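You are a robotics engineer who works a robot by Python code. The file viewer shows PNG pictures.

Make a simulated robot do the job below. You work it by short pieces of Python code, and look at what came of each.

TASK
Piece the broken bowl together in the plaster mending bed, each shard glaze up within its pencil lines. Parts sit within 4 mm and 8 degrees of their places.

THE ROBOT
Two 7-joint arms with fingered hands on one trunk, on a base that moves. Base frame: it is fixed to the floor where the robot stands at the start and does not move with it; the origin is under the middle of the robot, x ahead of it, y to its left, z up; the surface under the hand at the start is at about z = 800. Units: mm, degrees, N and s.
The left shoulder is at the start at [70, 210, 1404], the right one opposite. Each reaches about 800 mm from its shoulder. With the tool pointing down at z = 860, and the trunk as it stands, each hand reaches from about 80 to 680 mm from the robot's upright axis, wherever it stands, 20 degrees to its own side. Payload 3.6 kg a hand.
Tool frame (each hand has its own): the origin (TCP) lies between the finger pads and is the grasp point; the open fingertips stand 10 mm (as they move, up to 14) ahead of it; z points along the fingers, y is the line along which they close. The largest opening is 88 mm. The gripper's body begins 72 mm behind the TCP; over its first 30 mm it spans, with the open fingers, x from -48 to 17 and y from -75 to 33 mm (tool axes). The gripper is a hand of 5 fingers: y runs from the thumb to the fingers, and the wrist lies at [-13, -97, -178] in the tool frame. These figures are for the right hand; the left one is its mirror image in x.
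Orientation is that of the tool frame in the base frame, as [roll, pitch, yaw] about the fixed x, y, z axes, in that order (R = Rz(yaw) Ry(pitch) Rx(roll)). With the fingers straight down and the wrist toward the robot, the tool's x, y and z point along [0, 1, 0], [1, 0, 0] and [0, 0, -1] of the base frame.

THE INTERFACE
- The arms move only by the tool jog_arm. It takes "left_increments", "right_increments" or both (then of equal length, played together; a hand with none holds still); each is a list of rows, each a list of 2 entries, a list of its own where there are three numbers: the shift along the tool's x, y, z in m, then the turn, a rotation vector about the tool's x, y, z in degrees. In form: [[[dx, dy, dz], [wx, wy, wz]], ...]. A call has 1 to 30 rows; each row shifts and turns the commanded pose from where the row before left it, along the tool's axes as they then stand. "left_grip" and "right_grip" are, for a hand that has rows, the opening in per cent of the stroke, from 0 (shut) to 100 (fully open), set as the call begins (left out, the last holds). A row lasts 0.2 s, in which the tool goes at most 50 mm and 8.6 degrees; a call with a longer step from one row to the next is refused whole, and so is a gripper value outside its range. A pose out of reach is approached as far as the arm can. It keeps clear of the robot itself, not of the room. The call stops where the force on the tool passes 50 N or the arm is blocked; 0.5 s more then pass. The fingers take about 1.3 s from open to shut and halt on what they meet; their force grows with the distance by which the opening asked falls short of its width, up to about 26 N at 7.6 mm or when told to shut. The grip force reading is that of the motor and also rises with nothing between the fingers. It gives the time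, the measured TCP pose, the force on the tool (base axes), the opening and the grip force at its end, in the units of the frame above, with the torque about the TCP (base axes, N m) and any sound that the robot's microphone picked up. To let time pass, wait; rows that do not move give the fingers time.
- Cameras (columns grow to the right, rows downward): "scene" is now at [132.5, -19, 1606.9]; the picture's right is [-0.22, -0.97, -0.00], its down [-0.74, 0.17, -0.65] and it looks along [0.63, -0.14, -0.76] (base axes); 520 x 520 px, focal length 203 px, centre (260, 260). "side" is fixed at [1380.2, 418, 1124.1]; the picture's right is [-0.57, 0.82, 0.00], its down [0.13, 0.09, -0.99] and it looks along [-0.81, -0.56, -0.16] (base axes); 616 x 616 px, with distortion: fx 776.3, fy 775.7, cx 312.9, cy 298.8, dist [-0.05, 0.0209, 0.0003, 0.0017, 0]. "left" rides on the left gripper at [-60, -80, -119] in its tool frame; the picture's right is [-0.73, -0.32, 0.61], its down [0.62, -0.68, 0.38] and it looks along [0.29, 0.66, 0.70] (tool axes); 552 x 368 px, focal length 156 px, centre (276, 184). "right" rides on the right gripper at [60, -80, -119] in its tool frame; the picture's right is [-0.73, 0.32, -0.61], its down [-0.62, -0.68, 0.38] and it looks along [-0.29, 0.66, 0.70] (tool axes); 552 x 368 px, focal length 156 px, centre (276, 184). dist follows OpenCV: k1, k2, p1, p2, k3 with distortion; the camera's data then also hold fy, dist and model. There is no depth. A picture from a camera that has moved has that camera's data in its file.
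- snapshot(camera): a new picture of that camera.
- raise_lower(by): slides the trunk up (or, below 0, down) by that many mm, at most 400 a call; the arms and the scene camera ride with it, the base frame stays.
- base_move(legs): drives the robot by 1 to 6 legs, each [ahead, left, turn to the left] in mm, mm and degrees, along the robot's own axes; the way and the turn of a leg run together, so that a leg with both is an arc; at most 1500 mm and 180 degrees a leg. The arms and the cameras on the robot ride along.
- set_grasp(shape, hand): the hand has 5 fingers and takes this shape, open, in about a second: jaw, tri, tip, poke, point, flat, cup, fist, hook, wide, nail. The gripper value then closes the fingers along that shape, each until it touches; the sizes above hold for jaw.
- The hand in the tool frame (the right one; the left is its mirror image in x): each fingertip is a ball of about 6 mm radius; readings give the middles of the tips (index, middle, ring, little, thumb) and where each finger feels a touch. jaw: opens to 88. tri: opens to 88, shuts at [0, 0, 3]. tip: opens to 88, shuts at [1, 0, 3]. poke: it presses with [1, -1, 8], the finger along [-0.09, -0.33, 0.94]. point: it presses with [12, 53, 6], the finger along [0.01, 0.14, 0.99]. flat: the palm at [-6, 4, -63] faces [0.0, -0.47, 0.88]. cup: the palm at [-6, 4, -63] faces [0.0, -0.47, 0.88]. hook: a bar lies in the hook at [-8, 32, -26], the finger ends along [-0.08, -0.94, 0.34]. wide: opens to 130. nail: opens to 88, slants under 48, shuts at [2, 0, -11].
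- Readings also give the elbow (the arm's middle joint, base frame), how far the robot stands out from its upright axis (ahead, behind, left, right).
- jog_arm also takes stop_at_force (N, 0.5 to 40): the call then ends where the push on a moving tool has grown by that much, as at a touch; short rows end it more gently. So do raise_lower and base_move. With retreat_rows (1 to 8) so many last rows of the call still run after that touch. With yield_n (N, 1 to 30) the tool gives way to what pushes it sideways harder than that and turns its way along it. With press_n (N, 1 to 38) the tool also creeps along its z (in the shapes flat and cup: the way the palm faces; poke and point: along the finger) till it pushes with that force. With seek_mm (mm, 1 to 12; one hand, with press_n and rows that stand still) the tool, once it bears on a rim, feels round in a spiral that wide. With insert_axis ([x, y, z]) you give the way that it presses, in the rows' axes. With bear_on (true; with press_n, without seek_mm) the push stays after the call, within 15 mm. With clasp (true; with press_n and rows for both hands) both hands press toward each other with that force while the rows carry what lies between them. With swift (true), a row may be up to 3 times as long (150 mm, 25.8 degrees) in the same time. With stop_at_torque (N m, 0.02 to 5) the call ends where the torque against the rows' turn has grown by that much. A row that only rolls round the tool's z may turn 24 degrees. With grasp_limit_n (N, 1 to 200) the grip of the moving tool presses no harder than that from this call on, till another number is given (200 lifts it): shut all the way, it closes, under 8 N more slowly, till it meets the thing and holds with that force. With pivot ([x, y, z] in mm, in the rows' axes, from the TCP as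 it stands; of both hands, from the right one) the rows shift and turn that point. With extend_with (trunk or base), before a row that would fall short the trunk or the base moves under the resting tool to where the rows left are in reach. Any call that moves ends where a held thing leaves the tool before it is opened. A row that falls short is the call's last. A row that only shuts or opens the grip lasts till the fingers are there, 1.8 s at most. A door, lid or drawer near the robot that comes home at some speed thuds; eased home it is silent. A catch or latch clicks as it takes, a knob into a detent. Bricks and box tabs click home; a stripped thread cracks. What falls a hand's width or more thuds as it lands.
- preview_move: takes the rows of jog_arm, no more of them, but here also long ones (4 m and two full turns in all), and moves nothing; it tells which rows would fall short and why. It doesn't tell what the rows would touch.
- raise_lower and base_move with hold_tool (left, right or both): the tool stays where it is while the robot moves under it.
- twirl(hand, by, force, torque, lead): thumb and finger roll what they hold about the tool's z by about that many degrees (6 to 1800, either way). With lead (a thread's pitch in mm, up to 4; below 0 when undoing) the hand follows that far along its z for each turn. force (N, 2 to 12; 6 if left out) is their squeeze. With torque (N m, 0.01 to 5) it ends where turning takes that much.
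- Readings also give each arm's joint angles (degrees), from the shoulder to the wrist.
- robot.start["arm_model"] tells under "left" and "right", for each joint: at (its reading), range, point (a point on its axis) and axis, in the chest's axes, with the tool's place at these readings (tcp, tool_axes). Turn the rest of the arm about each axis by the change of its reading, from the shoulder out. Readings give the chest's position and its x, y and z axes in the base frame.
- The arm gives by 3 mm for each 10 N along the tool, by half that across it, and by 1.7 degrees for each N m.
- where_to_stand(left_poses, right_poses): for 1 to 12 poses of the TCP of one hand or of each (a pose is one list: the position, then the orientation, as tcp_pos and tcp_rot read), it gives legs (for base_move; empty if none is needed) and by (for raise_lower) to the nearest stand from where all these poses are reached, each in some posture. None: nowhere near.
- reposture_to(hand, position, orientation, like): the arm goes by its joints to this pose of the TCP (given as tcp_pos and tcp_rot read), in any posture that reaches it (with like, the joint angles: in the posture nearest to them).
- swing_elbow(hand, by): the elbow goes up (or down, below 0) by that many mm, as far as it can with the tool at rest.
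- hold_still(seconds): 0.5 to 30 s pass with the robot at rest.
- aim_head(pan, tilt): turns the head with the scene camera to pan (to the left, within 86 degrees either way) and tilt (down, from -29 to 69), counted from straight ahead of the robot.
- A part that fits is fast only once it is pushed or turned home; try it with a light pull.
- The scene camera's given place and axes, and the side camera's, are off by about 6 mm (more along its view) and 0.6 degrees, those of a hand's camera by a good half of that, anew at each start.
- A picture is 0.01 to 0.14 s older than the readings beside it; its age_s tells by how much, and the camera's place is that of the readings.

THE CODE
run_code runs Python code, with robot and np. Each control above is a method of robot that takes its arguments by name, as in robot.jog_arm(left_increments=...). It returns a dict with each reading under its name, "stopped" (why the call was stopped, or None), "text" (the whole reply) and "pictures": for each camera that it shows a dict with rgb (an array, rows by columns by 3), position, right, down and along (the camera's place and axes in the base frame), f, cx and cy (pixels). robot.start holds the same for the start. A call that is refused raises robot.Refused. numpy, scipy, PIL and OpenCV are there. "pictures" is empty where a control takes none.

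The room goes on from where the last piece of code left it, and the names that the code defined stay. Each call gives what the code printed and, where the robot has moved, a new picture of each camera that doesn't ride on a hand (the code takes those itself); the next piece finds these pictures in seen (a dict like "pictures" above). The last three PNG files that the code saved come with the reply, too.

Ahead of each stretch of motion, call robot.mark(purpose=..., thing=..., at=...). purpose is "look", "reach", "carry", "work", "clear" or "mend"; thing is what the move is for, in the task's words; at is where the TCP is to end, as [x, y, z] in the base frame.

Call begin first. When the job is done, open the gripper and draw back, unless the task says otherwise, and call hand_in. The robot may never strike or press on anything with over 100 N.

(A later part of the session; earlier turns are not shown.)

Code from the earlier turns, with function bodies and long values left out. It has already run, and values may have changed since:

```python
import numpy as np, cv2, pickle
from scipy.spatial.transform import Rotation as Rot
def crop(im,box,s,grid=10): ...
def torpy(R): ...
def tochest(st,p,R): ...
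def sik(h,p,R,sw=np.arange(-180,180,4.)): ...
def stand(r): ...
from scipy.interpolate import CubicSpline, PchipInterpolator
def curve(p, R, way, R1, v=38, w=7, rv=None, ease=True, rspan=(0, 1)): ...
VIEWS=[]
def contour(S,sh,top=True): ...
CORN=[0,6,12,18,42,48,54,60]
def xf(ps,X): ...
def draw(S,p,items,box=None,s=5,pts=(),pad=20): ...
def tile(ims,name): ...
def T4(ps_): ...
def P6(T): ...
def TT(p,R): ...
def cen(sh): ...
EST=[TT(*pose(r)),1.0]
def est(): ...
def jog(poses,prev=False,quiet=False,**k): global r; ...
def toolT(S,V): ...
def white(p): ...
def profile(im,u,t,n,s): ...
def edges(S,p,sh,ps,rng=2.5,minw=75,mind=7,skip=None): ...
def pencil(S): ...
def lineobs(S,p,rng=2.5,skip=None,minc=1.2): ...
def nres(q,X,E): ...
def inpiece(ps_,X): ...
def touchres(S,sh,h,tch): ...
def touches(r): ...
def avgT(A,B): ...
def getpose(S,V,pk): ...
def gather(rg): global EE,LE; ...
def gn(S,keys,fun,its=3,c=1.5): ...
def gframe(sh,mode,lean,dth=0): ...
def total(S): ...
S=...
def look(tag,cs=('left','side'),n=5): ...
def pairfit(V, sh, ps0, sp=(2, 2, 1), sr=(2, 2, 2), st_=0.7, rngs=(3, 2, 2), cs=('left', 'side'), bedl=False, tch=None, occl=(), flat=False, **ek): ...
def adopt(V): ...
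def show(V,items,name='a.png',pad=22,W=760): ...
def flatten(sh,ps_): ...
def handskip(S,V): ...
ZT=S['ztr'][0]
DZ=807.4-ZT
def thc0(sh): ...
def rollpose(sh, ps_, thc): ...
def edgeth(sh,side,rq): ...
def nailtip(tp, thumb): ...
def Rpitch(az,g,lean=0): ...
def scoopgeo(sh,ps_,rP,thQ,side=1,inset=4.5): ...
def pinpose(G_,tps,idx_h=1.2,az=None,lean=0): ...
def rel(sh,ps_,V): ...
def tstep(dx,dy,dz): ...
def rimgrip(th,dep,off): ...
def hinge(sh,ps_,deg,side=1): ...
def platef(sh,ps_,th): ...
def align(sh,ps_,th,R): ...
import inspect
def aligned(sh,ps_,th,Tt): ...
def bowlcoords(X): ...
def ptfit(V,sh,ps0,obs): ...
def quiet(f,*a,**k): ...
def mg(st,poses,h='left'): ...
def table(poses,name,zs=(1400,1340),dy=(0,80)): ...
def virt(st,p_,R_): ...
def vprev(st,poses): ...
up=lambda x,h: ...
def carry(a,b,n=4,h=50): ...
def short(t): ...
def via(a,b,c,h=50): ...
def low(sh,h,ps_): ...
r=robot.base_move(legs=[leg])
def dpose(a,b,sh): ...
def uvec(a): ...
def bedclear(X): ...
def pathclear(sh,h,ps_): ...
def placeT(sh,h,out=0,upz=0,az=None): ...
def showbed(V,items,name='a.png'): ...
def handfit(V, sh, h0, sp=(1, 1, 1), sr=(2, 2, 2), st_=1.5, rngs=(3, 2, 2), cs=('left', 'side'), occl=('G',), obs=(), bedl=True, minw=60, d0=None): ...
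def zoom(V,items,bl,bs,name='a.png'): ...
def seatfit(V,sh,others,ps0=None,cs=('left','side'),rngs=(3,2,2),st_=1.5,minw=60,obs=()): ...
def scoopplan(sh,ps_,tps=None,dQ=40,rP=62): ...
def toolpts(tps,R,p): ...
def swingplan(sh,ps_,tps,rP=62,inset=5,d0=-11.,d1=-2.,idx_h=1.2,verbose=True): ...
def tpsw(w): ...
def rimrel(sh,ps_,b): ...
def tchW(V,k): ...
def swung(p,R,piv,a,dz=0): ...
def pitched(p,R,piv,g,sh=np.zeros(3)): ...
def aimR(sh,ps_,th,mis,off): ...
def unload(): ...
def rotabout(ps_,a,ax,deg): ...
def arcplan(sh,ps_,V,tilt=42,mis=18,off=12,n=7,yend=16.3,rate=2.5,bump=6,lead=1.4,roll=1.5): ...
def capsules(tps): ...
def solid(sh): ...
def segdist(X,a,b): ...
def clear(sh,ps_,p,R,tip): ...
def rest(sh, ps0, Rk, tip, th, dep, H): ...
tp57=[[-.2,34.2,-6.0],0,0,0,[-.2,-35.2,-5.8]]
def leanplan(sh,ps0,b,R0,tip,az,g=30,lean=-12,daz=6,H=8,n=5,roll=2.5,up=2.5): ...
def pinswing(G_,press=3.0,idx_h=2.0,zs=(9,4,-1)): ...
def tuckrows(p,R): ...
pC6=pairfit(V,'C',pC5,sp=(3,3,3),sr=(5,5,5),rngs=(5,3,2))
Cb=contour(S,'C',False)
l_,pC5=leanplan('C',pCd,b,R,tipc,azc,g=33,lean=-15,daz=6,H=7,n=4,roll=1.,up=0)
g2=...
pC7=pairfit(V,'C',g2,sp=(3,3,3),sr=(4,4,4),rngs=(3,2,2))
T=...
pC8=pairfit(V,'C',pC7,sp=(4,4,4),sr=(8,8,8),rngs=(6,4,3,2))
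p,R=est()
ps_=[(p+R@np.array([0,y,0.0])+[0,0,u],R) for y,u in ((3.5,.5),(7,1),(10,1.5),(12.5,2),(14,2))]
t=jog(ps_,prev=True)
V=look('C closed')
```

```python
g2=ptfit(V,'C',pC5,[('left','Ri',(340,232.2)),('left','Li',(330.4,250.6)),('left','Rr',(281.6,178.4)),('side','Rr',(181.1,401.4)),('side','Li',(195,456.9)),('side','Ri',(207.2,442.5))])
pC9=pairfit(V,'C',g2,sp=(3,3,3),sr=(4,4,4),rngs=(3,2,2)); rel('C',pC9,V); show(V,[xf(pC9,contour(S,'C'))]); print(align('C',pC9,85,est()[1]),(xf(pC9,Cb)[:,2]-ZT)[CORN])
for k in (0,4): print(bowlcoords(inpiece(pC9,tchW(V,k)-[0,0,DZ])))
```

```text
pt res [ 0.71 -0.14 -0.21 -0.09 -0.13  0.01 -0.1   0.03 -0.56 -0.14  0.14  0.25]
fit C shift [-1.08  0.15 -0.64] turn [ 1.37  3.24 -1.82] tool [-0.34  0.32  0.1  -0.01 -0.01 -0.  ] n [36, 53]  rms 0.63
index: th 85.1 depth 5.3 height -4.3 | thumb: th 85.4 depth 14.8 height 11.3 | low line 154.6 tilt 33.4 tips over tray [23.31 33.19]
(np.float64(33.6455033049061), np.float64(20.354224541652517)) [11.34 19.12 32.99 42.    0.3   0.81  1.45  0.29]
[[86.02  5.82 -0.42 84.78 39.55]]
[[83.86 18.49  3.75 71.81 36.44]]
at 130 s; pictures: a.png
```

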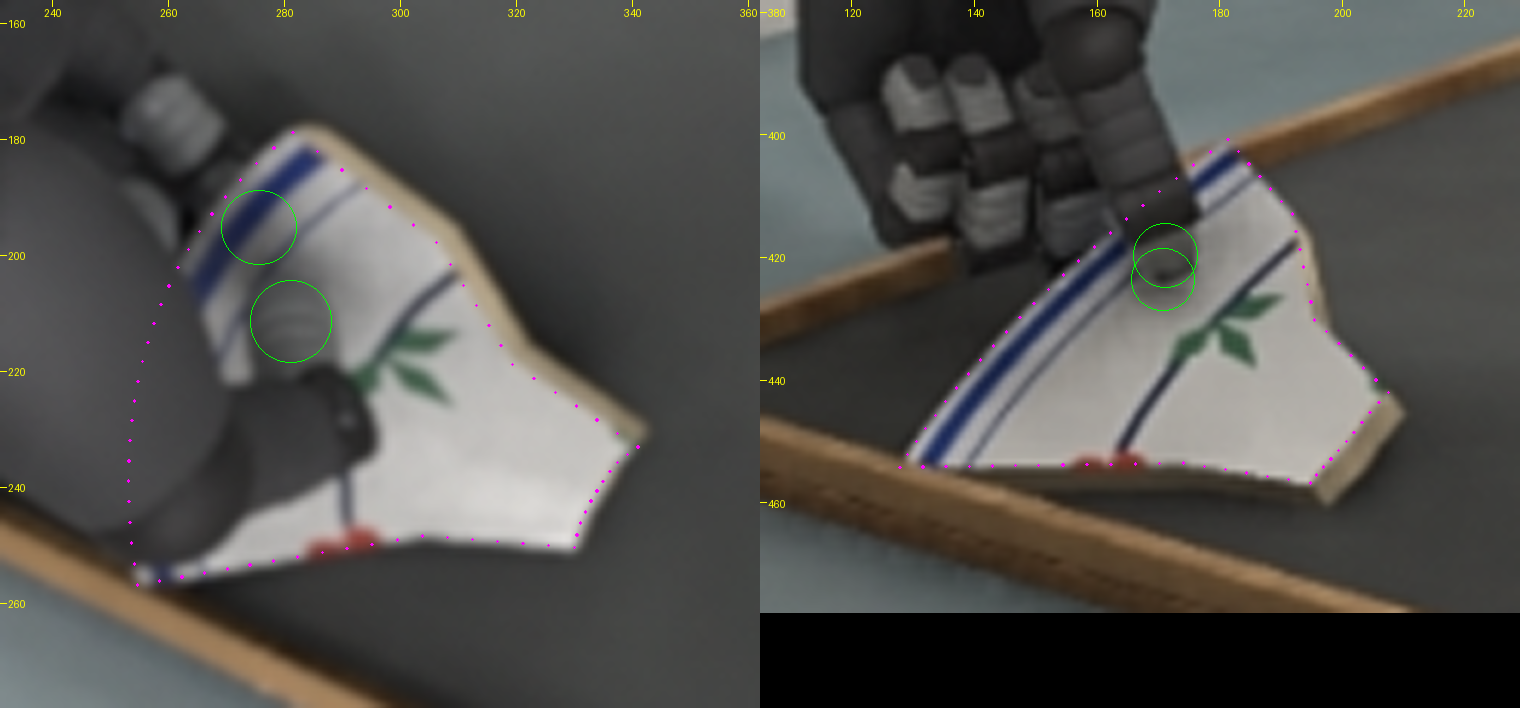

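```python
adopt(V); p,R=est(); s_,t_,n_=platef('C',pC9,85); d=-s_*[1,1,0]; d/=np.linalg.norm(d); print(d)
ps_=[(p+d*a+[-b,0,z],R) for a,b,z in ((.5,0,2),(2,.5,7),(4.5,1,14),(7.5,1.5,22),(11,2,31),(14,2,41),(16,2,50))]
assert jog(ps_,prev=True).startswith('every')
robot.mark(purpose='carry',thing='shard of the bowl (lift from the tray)',at=ps_[-1][0].round().tolist())
T0=TT(p,R); jog(ps_,left_grip=0,grasp_limit_n=11)
V=look('C lift'); g1=aligned('C',P6(EST[0]@np.linalg.inv(T0)@T4(pC9)),85,EST[0])
show(V,[xf(g1,contour(S,'C'))],pad=30)
```

```text
[ 0.15  0.99 -0.  ]
t 131.6 stop None pos [762.7, -188.8, 875.6] rot [-146.1, 12.5, -29.7] F [0.5, 0.0, 0.2] T [-0.02, -0.02, 0.02] w 3.6 ff 10.9
  q [33.7, 64.1, -64.0, 61.0, 97.0, -51.4, 4.6] tips [-3.3, 7.3, -12.8] [-2.7, -7.1, -12.3] base [760.8, 435.6, -138.6] chest [757.9, 432.5, 1358.6] {'left_touch': [[0.2, 2.8, -8.2], None, None, None, [-1.1, -3.1, -8.5]]}
  err [ 1.11 -1.12  0.65] [ 0.01  0.05 -0.08] rows 7 meanF None
at 132 s; pictures: scene, side, a.png
```

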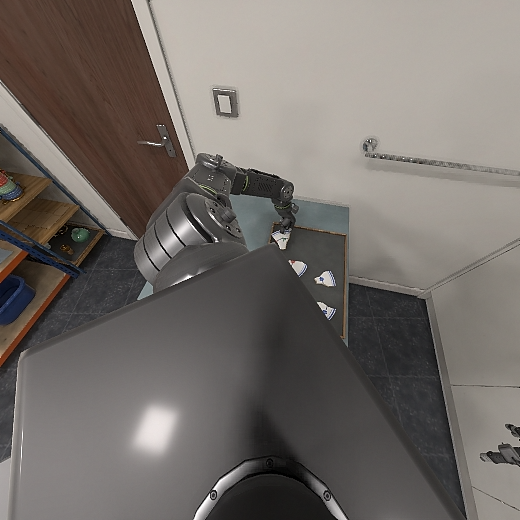

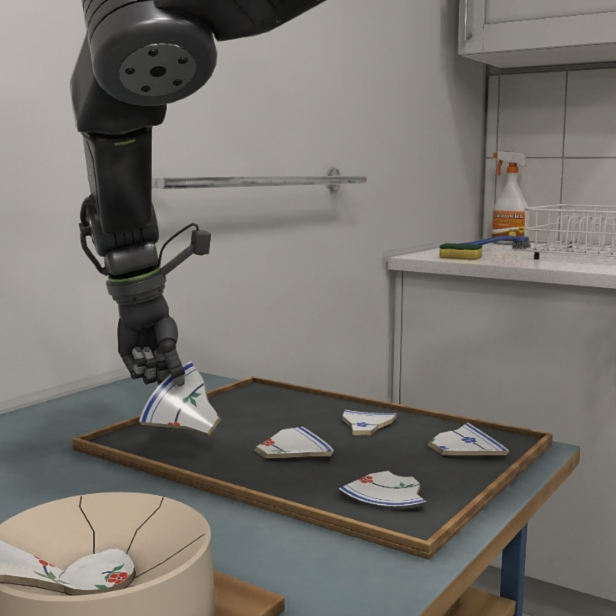

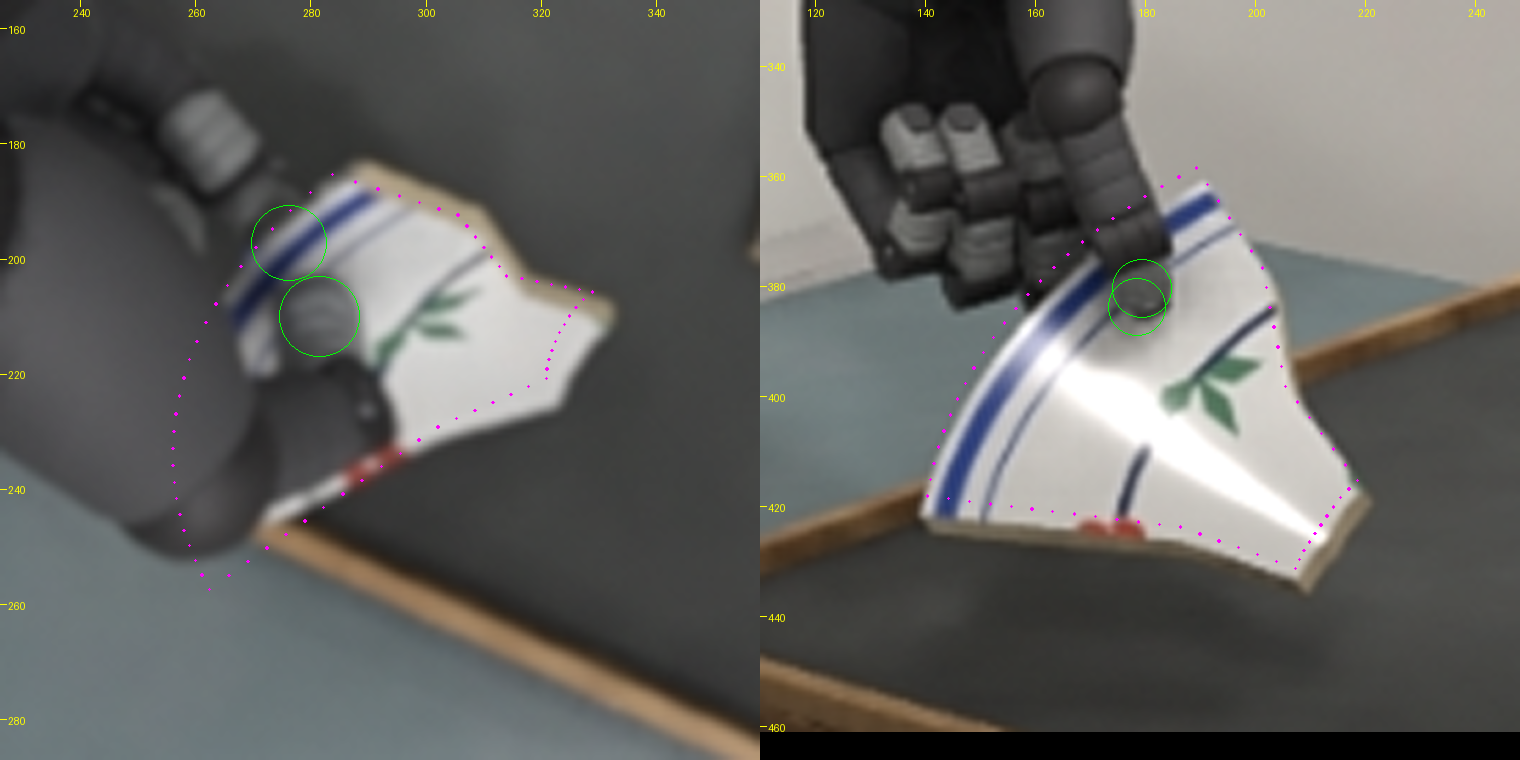

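```python
g2=ptfit(V,'C',g1,[('left','Ri',(331,211.5)),('left','Li',(323,225.6)),('side','Rr',(190.6,360.6)),('side','Li',(207.2,432)),('side','Ri',(218.3,416.8)),('side','Lr',(139.5,421.5))])
q=pairfit(V,'C',g2,sp=(3,3,3),sr=(4,4,4),rngs=(3,2,2)); show(V,[xf(q,contour(S,'C'))]); print(align('C',q,85,est()[1]),'lowest',xf(q,Cb)[:,2].min()-ZT)
hC=P6(np.linalg.inv(toolT(S,V))@T4(q)); print(bowlcoords(inpiece(hC,touches(r)))); print(bowlcoords(inpiece(hC,np.array(r['left_fingertips'])[[0,4]])))
adopt(V); p,R=est(); pt,Rt=placeT('C',hC,3,9); rv=Rot.from_matrix(Rt@R.T).as_rotvec(); print(pt,torpy(Rt),np.degrees(rv),np.degrees(np.linalg.norm(rv)))
ps_=curve(p,R,[p+[25,15,40],np.array([930,-40,960.]),pt+[-22,-8,45],pt],Rt,v=40,w=8,rspan=(.05,.85))
print(len(ps_),low('C',hC,ps_),pathclear('C',hC,ps_)); print(jog(ps_+[(pt-[0,0,11]+Rt@[0,0,-28],Rt)],prev=True)[:400])
```

```text
pt res [ 0.87 -0.15 -0.36 -0.2  -0.81  0.08 -0.01  0.82  0.78 -0.15 -0.62 -0.64]
fit C shift [-1.21  0.03 -0.59] turn [ 0.51  0.73 -1.89] tool [-0.16  0.25 -0.02 -0.    0.    0.  ] n [34, 52]  rms 0.43
(np.float64(8.401902210133096), np.float64(19.418430830768187)) lowest 24.521308990942657
[[88.76 12.26 -0.6  79.39 36.01]
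 [87.5  13.12  5.14 75.65 40.45]]
[[85.56  8.74 -5.1  84.76 34.03]
 [85.09 10.56  9.19 75.7  45.23]]
[1046.48   82.62  882.34] [-125.09  -16.34  162.43] [ -50.05  -11.68 -159.73] 167.7944176065795
33 [841.01 849.76 858.42 865.79 870.96 874.77 878.68 882.67 886.67 890.66 894.57 898.34 901.93 905.26 908.27 910.89 913.05 914.69 915.65 915.9  915.46 914.4
 912.71 910.46 907.8  904.83 901.09 896.33 889.5  880.16 869.98 860.16 851.47] [226.56 221.69 217.74 215.47 206.53 195.12 182.83 169.84 156.36 142.61 128.87 114.08  98.79  84.68  72.3   62.19  54.82  50.3   47.99  45.93  44.55  44.43
  48.59  50.99  51.49  50.24  48.28  46.53  42.09  34.5   25.64  16.87   9.  ]
Traceback (most recent call last):
  File "code117", line 6, in <module>
    print(len(ps_),low('C',hC,ps_),pathclear('C',hC,ps_)); print(jog(ps_+[(pt-[0,0,11]+Rt@[0,0,-28],Rt)],prev=True)[:400])
                                                                 ~~~^^^^^^^^^^^^^^^^^^^^^^^^^^^^^^^^^^^^^^^^^^^^^^^
  File "code36", line 8, in jog
    if prev: return robot.preview_move(left_increments=rows)['text']
                    ~~~~~~~~~~~~~~~~~~^^^^^^^^^^^^^^^^^^^^^^
Refused: the rows must be a list of 1 to 30 entries
at 132 s; pictures: a.png
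```

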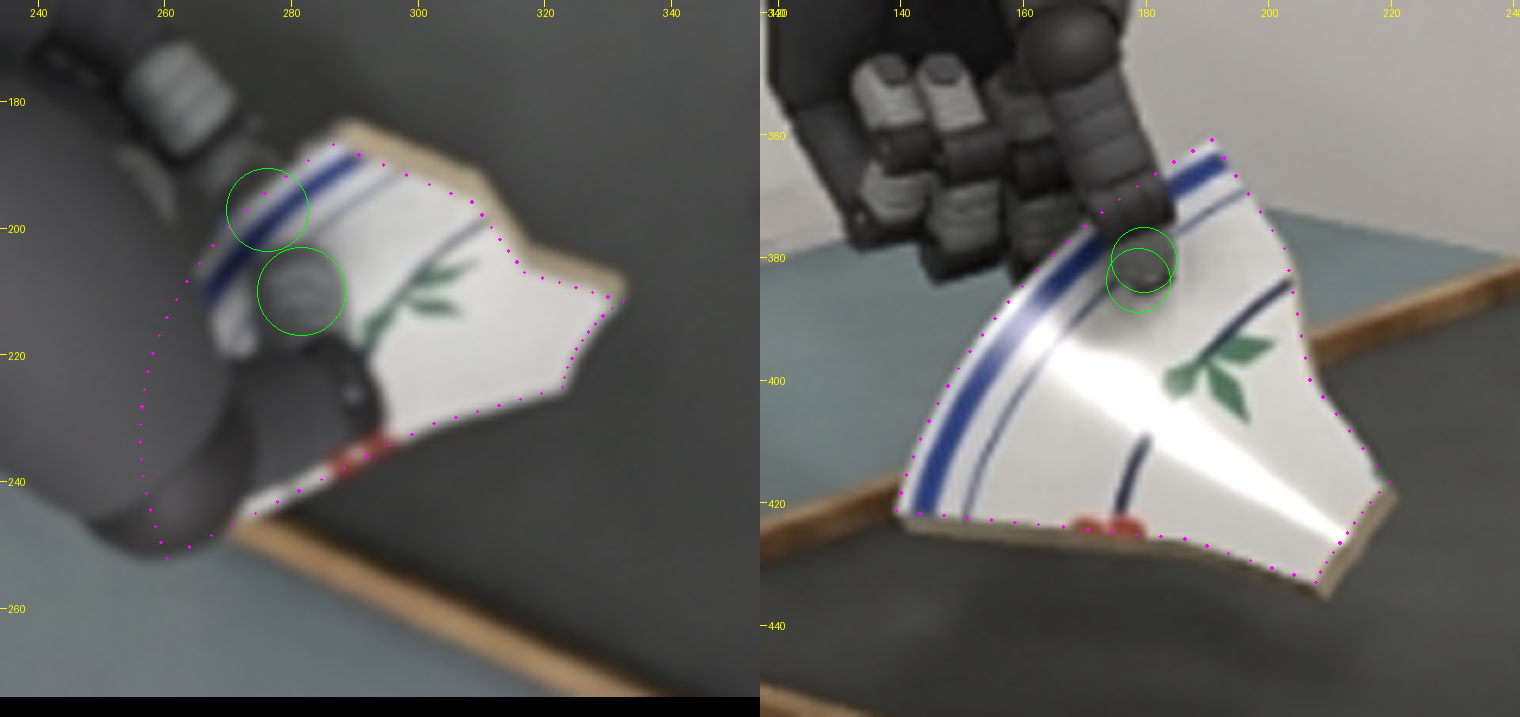

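```python
def turnvec(R0,R1,sign):
    # turn = spin about the vertical (in the given sense) combined with a tilt
    A=R1@R0.T; q_=Rot.from_matrix(A).as_quat(); tw=2*np.arctan2(q_[2],q_[3]); tw=(tw+np.pi)%(2*np.pi)-np.pi
    if sign and np.sign(tw)!=sign: tw+=sign*2*np.pi
    sw=(Rot.from_euler('z',-tw)*Rot.from_matrix(A)).as_rotvec(); return tw,sw
def path(p,R,way,R1,sign=0,v=42,w=8.2,rspan=(0,1),ease=.3):
    tw,sw=turnvec(R,R1,sign); Pts=np.array([p]+list(way),float); sl=np.r_[0,np.cumsum(np.linalg.norm(np.diff(Pts,axis=0),axis=1)+1e-6)]; sp=PchipInterpolator(sl/sl[-1],Pts)
    for n in range(2,80):
        u=np.arange(n+1)/n; t=(1-ease)*u+ease*(3*u*u-2*u**3); t=.6*t+.4*(3*t*t-2*t**3); X=sp(t); tr=np.clip((u-rspan[0])/(rspan[1]-rspan[0]),0,1); tr=.85*tr+.15*(3*tr*tr-2*tr**3)
        Rs=[(Rot.from_euler('z',tw*k)*Rot.from_rotvec(sw*k)).as_matrix()@R for k in tr]
        if np.linalg.norm(np.diff(X,axis=0),axis=1).max()<=v and max(Rot.from_matrix(b@a.T).magnitude() for a,b in zip(Rs,Rs[1:]))<=np.radians(w): break
    return list(zip(X[1:],Rs[1:]))
for sg in (-1,1):
    ps_=path(p,R,[p+[30,20,45],np.array([930,-40,960.]),pt+[-22,-8,45],pt],Rt,sg,rspan=(0,.92)); print(sg,len(ps_),np.degrees(turnvec(R,Rt,sg)[0]))
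    s=ps_[::-1][::2][::-1]; print(jog(s+[(pt-[0,0,11],Rt),(pt-[0,0,11]+Rt@[0,0,-28],Rt)],prev=True)[:330])
q_,m_=sik('left',*tochest(stand(r),pt,Rt),np.arange(0,130,15.)); print(np.c_[q_,m_][m_>-3][:,[0,1,2,3,4,5,6,7,11]])
```

```text
-1 25 -167.18316255810885
every row is in reach
left fingertips at the last pose, as now bent (base frame): [[1065.0, 116.0, 887.0], [1071.0, 141.0, 918.0], [1061.0, 148.0, 926.0], [1053.0, 153.0, 932.0], [1065.0, 108.0, 898.0]]
1 28 192.81683744189115
every row is in reach
left fingertips at the last pose, as now bent (base frame): [[1065.0, 116.0, 887.0], [1071.0, 141.0, 918.0], [1061.0, 148.0, 926.0], [1053.0, 153.0, 932.0], [1065.0, 108.0, 899.0]]
[[ -41.51  -15.08   74.23  106.38   60.7   -81.05  132.52   60.     -0.05]
 [ -52.69  -10.72   62.36  106.38   68.    -70.    137.99   75.     11.  ]
 [ -62.61   -4.32   51.69  106.38   74.78  -58.38  142.32   90.      3.39]
 [ -41.51  -15.08   74.23  106.38 -119.3    81.05  -47.48   60.     -0.05]
 [ -52.69  -10.72   62.36  106.38 -112.     70.    -42.01   75.     11.  ]
 [ -62.61   -4.32   51.69  106.38 -105.22   58.38  -37.68   90.      3.39]]
at 132 s; pictures: scene, side
```

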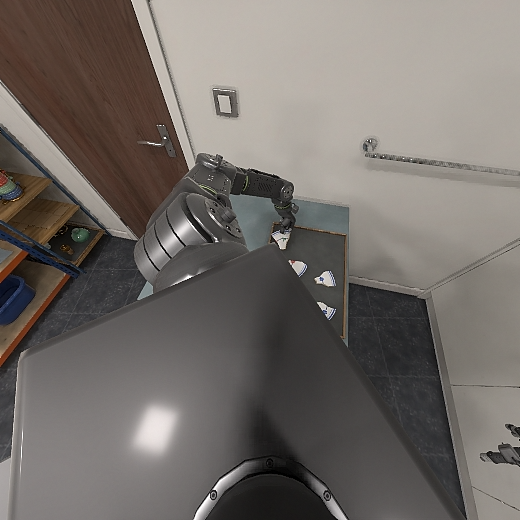

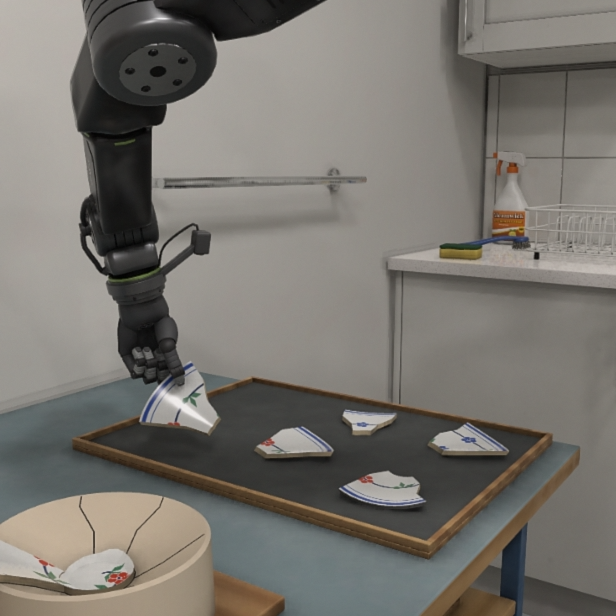

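```python
def pickseq(sh,ps_,rP=62,**k):
    G_=quiet(swingplan,sh,ps_,tp57,rP,d1=-0.7,**k); b_=pinswing(G_); p2,R2=b_[-1]
    l_,q_=quiet(leanplan,sh,G_['pr'],p2+R2@[0,21,-5],R2,np.array([0,29,-10.5]),G_['az1'],g=33,lean=-15,daz=6,H=10); pe,Re=l_[-1]
    return G_,[b_[0],b_[2],b_[-1],l_[2],l_[-1],(pe+Re@[0,20,0],Re),(pe+Re@[0,20,0]+[0,0,50],Re)]
def thin(ps_,k): return ps_[::-1][::k][::-1]
for sg in (-1,1):
    ps_=path(p,R,[p+[30,20,45],np.array([930,-40,960.]),pt+[-22,-8,45],pt],Rt,sg,rspan=(0,.92)); s=thin(ps_,3)+[(pt-[0,0,11]+Rt@[0,0,-28],Rt)]
    for sh in 'DB':
        G_,sq=pickseq(sh,S['p'+sh]); a=s[-1]; m=thin(path(*a,[(a[0]+sq[0][0])/2+[0,0,60],sq[0][0]],sq[0][1],0),4)
        print(sg,sh,'az',round(G_['az0']),'turn',np.degrees(turnvec(a[1],sq[0][1],0)[0]).round(),len(s),len(m),short(jog(s+m+sq,prev=True)))
```

```text
-1 D az 93 turn 12.0 10 5 ok
-1 B az 103 turn 23.0 10 4 ok
1 D az 93 turn 12.0 11 5 row 13, 14, 15, 16, 17, 18, 19, 20, 21, 22, 23 (row 13: joint 6, 7 at its end; short by 12.0 mm and 1.0 degrees; another posture of the arm reaches th
1 B az 103 turn 23.0 11 4 row 13, 14, 15, 16, 17, 18, 19, 20, 21, 22 (row 13: joint 6, 7 at its end; short by 112.0 mm and 13.0 degrees; another posture of the arm reaches the
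at 132 s; pictures: scene, side
```

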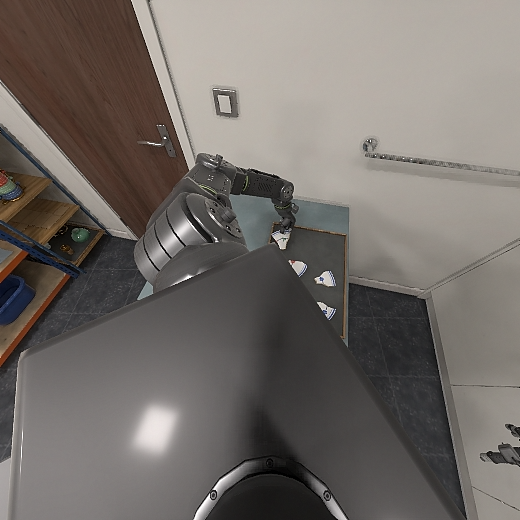

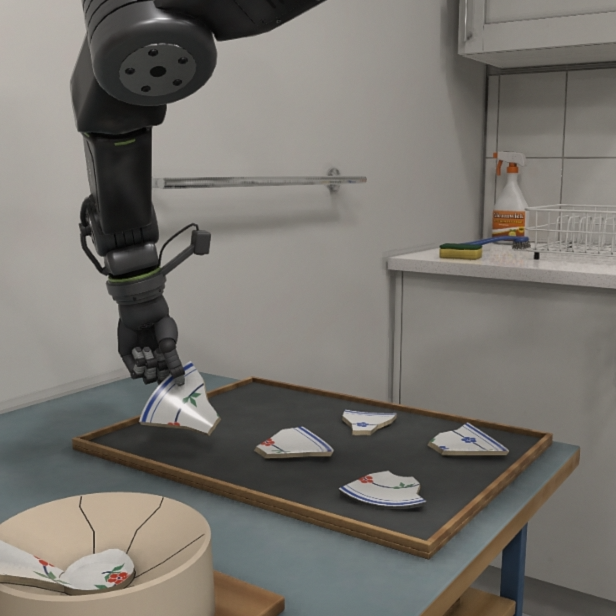

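```python
ps_=path(p,R,[p+[30,20,45],np.array([930,-40,955.]),pt+[-22,-6,45],pt],Rt,-1,rspan=(0,.9))
print(len(ps_),low('C',hC,ps_).round(),pathclear('C',hC,ps_).round()); t=jog(ps_,prev=True); print(t[:200]); assert t.startswith('every')
robot.mark(purpose='carry',thing='shard of the bowl to the mending bed',at=pt.round().tolist())
jog(ps_)
V=look('C hoverbed'); q,h=handfit(V,'C',hC,rngs=(4,3,2),occl=('G','F'),st_=2.)
showbed(V,[xf(q,contour(S,'C')),xf(S['bG'],contour(S,'G')),xf(S['bF'],contour(S,'F'))])
```

```text
25 [841. 851. 862. 873. 880. 886. 892. 898. 904. 909. 913. 916. 918. 918. 917. 915. 912. 908. 903. 898. 893. 884. 872. 861. 851.] [231. 222. 211. 198. 185. 170. 154. 136. 116.  96.  78.  64.  55.  50.  46.  54.  60.  60.  58.  53.  48.  38.  27.  17.   9.]
every row is in reach
left fingertips at the last pose, as now bent (base frame): [[1054.0, 95.0, 883.0], [1059.0, 121.0, 914.0], [1050.0, 127.0, 922.0], [1042.0, 132.0, 928.0], [1054.0, 87.0, 894.0]]
t 137.2 stop None pos [1046.2, 82.2, 881.0] rot [-125.4, -16.3, 162.7] F [1.2, 0.0, -0.1] T [0.01, -0.01, 0.0] w 3.4 ff 11.5
  q [8.1, 84.2, -127.6, 105.6, -76.6, -55.1, 13.0] tips [-3.7, 6.0, -11.5] [-1.9, -5.9, -13.0] base [760.8, 435.6, -138.6] chest [758.5, 434.2, 1360.8] {'left_touch': [[-3.6, 2.9, -12.0], None, None, None, [-3.4, -2.1, -12.5]]}
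  err [-0.28 -0.42 -1.34] [ 0.27 -0.12  0.18] rows 25 meanF None
fit C inhand [0.01 1.59 1.33] [-2.69 -4.31  0.18] tool [-1.62 -0.76  2.06  0.39 -0.   -0.14] n [27, 9] 22 [44, 50] rms 0.63
  to seat: radial 2.3 tang 1.4 over-surface 6.9 turn [ 3.23 -3.69  2.55]
at 137 s; pictures: scene, side, a.png
```

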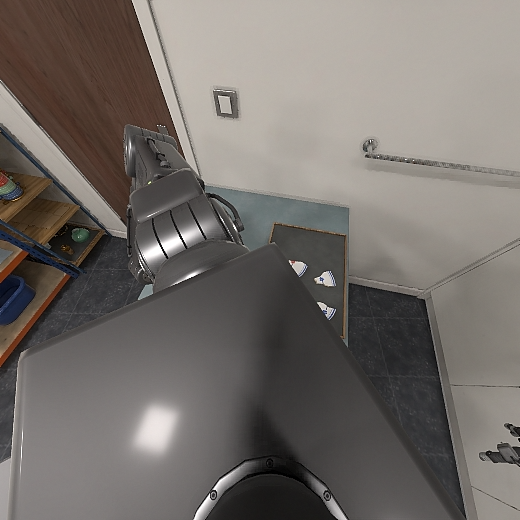

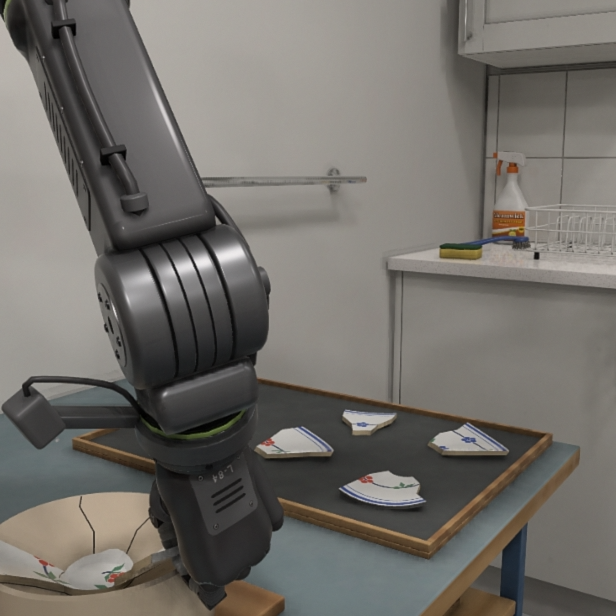

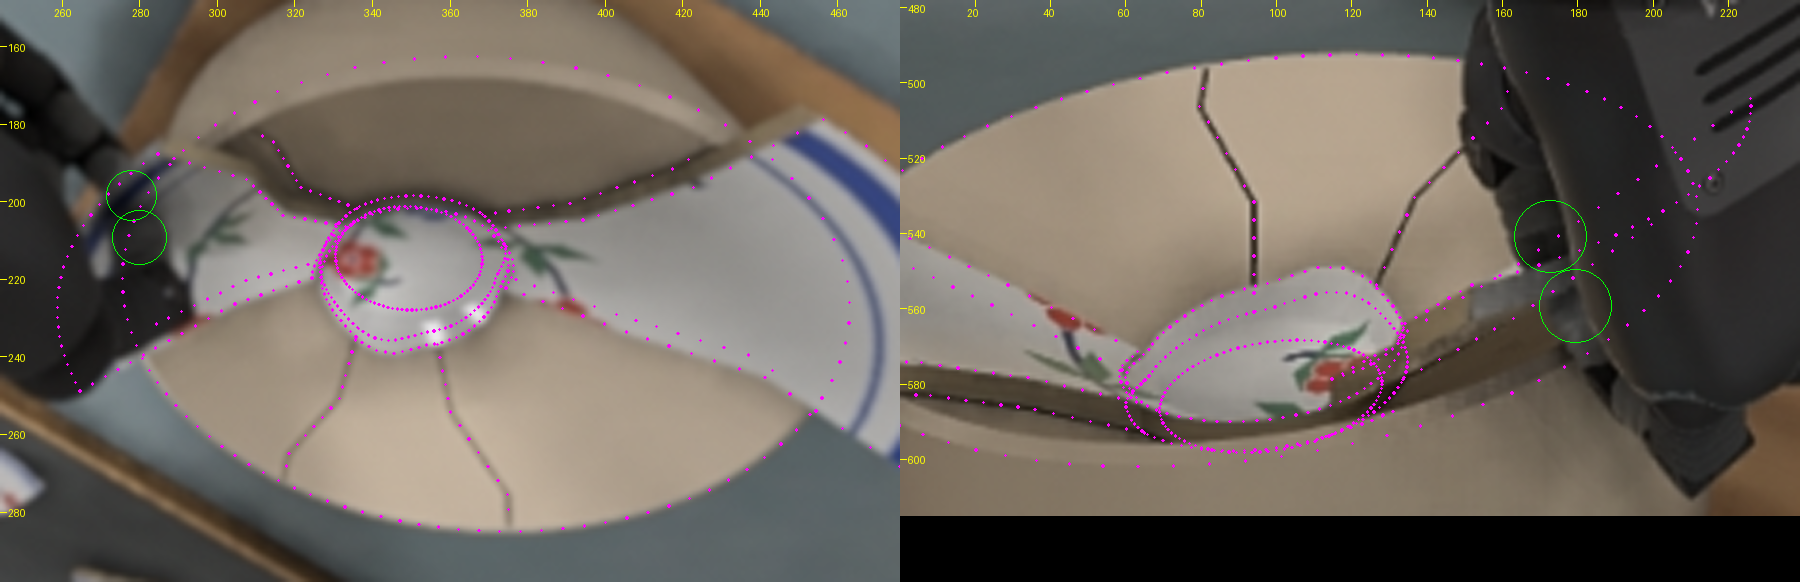

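```python
def zoom2(V,items,cc,b,name,gain=1.6):
    p=dict(V[cc]); p['rgb']=p['rgb']*gain; s=min(880/(b[2]-b[0]),800/(b[3]-b[1])); tile([draw(S,p,items,b,s),crop(p['rgb'],b,s)],name)
zoom2(V,[xf(q,contour(S,'C')),xf(q,contour(S,'C',False))],'left',(250,170,350,260),'a.png')
zoom2(V,[xf(q,contour(S,'C')),xf(q,contour(S,'C',False))],'side',(100,530,200,610),'b.png')
```

```text
at 137 s; pictures: a.png, b.png
```

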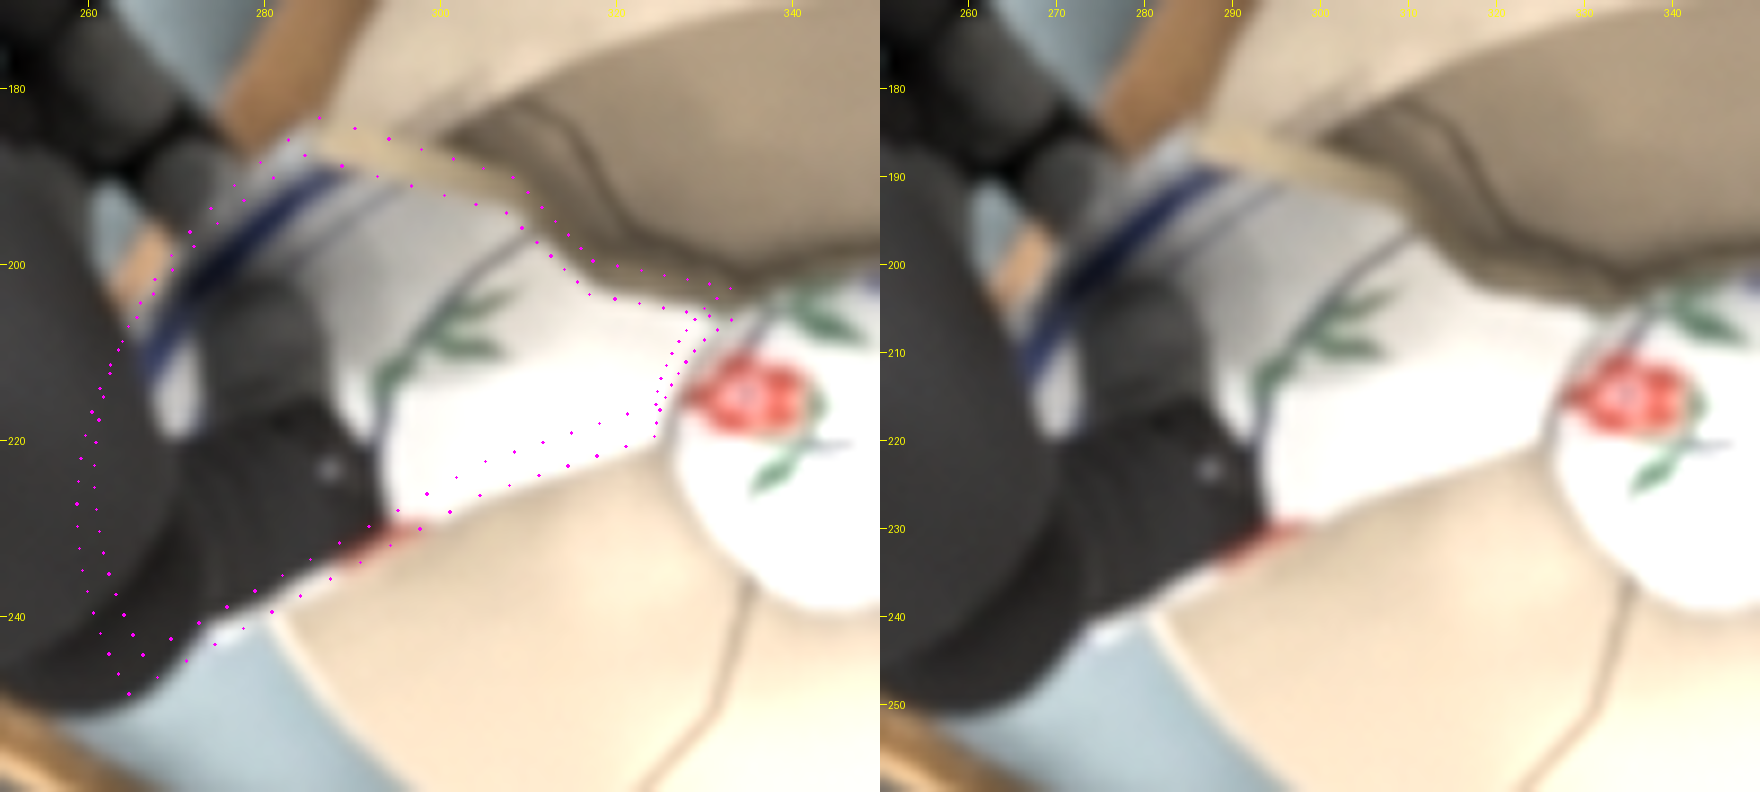

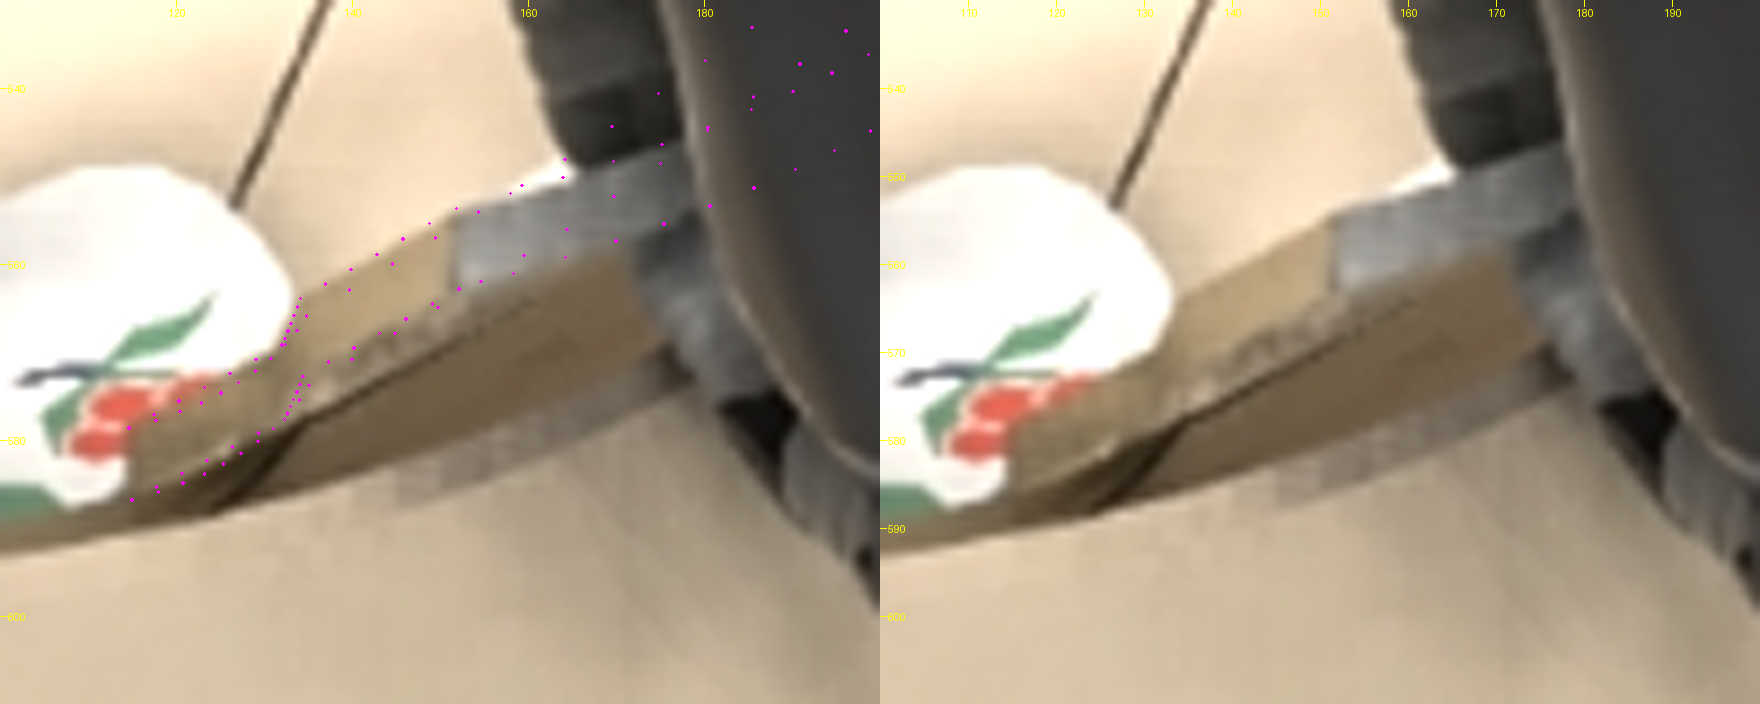

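```python
q,h=handfit(V,'C',hC,rngs=(3,2,2),occl=('G','F'),st_=2.,sr=(3,3,3),obs=[('side','Rr',(151.6,553.9)),('side','Rrb',(151.8,563.2)),('side','Ri',(114.4,578.5))],cs=('left',))
adopt(V); hC=h; print(bowlcoords(inpiece(hC,np.array(r['left_fingertips'])[[0,4]])))
p,R=est(); pt,Rt=placeT('C',hC,1.2,0.0); print(pt-p)
ps_=curve(p,R,[pt+[0,0,3.5],pt],Rt,v=2.8,w=2.2,rspan=(0,.6))
robot.mark(purpose='carry',thing='shard of the bowl (set it within its pencil lines)',at=pt.round().tolist())
jog(ps_+[ps_[-1]]*2,stop_at_force=2.5)
V=look('C down'); q,h=handfit(V,'C',hC,st_=1.,rngs=(3,2,2),occl=('G','F'),cs=('left',))
zoom2(V,[xf(q,contour(S,'C'))],'left',(250,170,350,260),'a.png',1.4)
zoom2(V,[xf(q,contour(S,'C')),xf(q,contour(S,'C',False))],'side',(100,536,200,616),'b.png')
```

```text
Traceback (most recent call last):
  File "code122", line 1, in <module>
    q,h=handfit(V,'C',hC,rngs=(3,2,2),occl=('G','F'),st_=2.,sr=(3,3,3),obs=[('side','Rr',(151.6,553.9)),('side','Rrb',(151.8,563.2)),('side','Ri',(114.4,578.5))],cs=('left',))
        ~~~~~~~^^^^^^^^^^^^^^^^^^^^^^^^^^^^^^^^^^^^^^^^^^^^^^^^^^^^^^^^^^^^^^^^^^^^^^^^^^^^^^^^^^^^^^^^^^^^^^^^^^^^^^^^^^^^^^^^^^^^^^^^^^^^^^^^^^^^^^^^^^^^^^^^^^^^^^^^^^^^^^^^
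  File "code81", line 27, in handfit
    s_=least_squares(fn,d,loss='cauchy',f_scale=1.5); d=s_.x
  File "code81", line 25, in fn
    for cc,n,uv in obs: o.append((proj(cm[cc],xf(q,svert(S,sh,n)[None]))[0]-np.array(uv))/.4)
                                       ~~^^^^
KeyError: 'side'
at 137 s; pictures: none, as the robot has not moved
```

```python
for f_ in (handfit,seatfit):
    exec(inspect.getsource(f_).replace("set(cs)|{'left'}","('left','side')"),globals())
q,h=handfit(V,'C',hC,rngs=(3,2,2),occl=('G','F'),st_=2.,sr=(3,3,3),obs=[('side','Rr',(151.6,553.9)),('side','Rrb',(151.8,563.2)),('side','Ri',(114.4,578.5))],cs=('left',))
adopt(V); hC=h; print(bowlcoords(inpiece(hC,np.array(r['left_fingertips'])[[0,4]])))
p,R=est(); pt,Rt=placeT('C',hC,1.2,0.0); print(pt-p); assert np.linalg.norm(pt-p)<14
ps_=curve(p,R,[pt+[0,0,3.5],pt],Rt,v=2.8,w=2.2,rspan=(0,.6))
robot.mark(purpose='carry',thing='shard of the bowl (set it within its pencil lines)',at=pt.round().tolist())
jog(ps_+[ps_[-1]]*2,stop_at_force=2.5)
V=look('C down'); q,h=handfit(V,'C',hC,st_=1.,rngs=(3,2,2),occl=('G','F'),cs=('left',))
zoom2(V,[xf(q,contour(S,'C'))],'left',(250,170,350,260),'a.png',1.4)
zoom2(V,[xf(q,contour(S,'C')),xf(q,contour(S,'C',False))],'side',(100,536,200,616),'b.png')
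```

```text
fit C inhand [-0.15  1.34  0.89] [-2.69 -4.2   0.03] tool [-1.58 -0.75  1.89  0.3   0.05 -0.15] n [26] 22 [43, 49] rms 0.56
  to seat: radial 2.4 tang 1.0 over-surface 7.1 turn [ 3.2  -3.46  2.54]
[[85.32 10.07 -2.76 82.39 35.33]
 [85.07  8.74  9.29 77.18 46.27]]
[ 2.   -1.04 -8.87]
t 139.0 stop None pos [1049.8, 81.3, 872.8] rot [-121.0, -18.4, 158.9] F [-0.4, -0.5, -0.9] T [0.03, -0.05, -0.01] w 2.6 ff 11.0
  q [5.4, 79.6, -128.1, 99.6, -79.3, -62.2, 15.1] tips [-3.1, 6.4, -10.4] [-3.7, -5.9, -12.9] base [760.8, 435.6, -138.6] chest [758.5, 434.3, 1360.8] {'left_touch': [[-2.8, 2.4, -11.0], None, None, None, [-2.8, -2.2, -12.3]]}
  err [ 3.27  0.63 -1.51] [-0.36 -0.15  0.22] rows 7 meanF [-0.06, 0.27, -0.27]
fit C inhand [-0.53 -0.32  0.33] [-0.48 -0.8  -0.52] tool [-1.74 -1.37  2.35  0.23  0.07 -0.31] n [26] 21 [45, 48] rms 0.56
  to seat: radial 0.1 tang -1.6 over-surface 0.7 turn [ 0.64 -0.26  0.73]
at 139 s; pictures: scene, side, a.png, b.png
```

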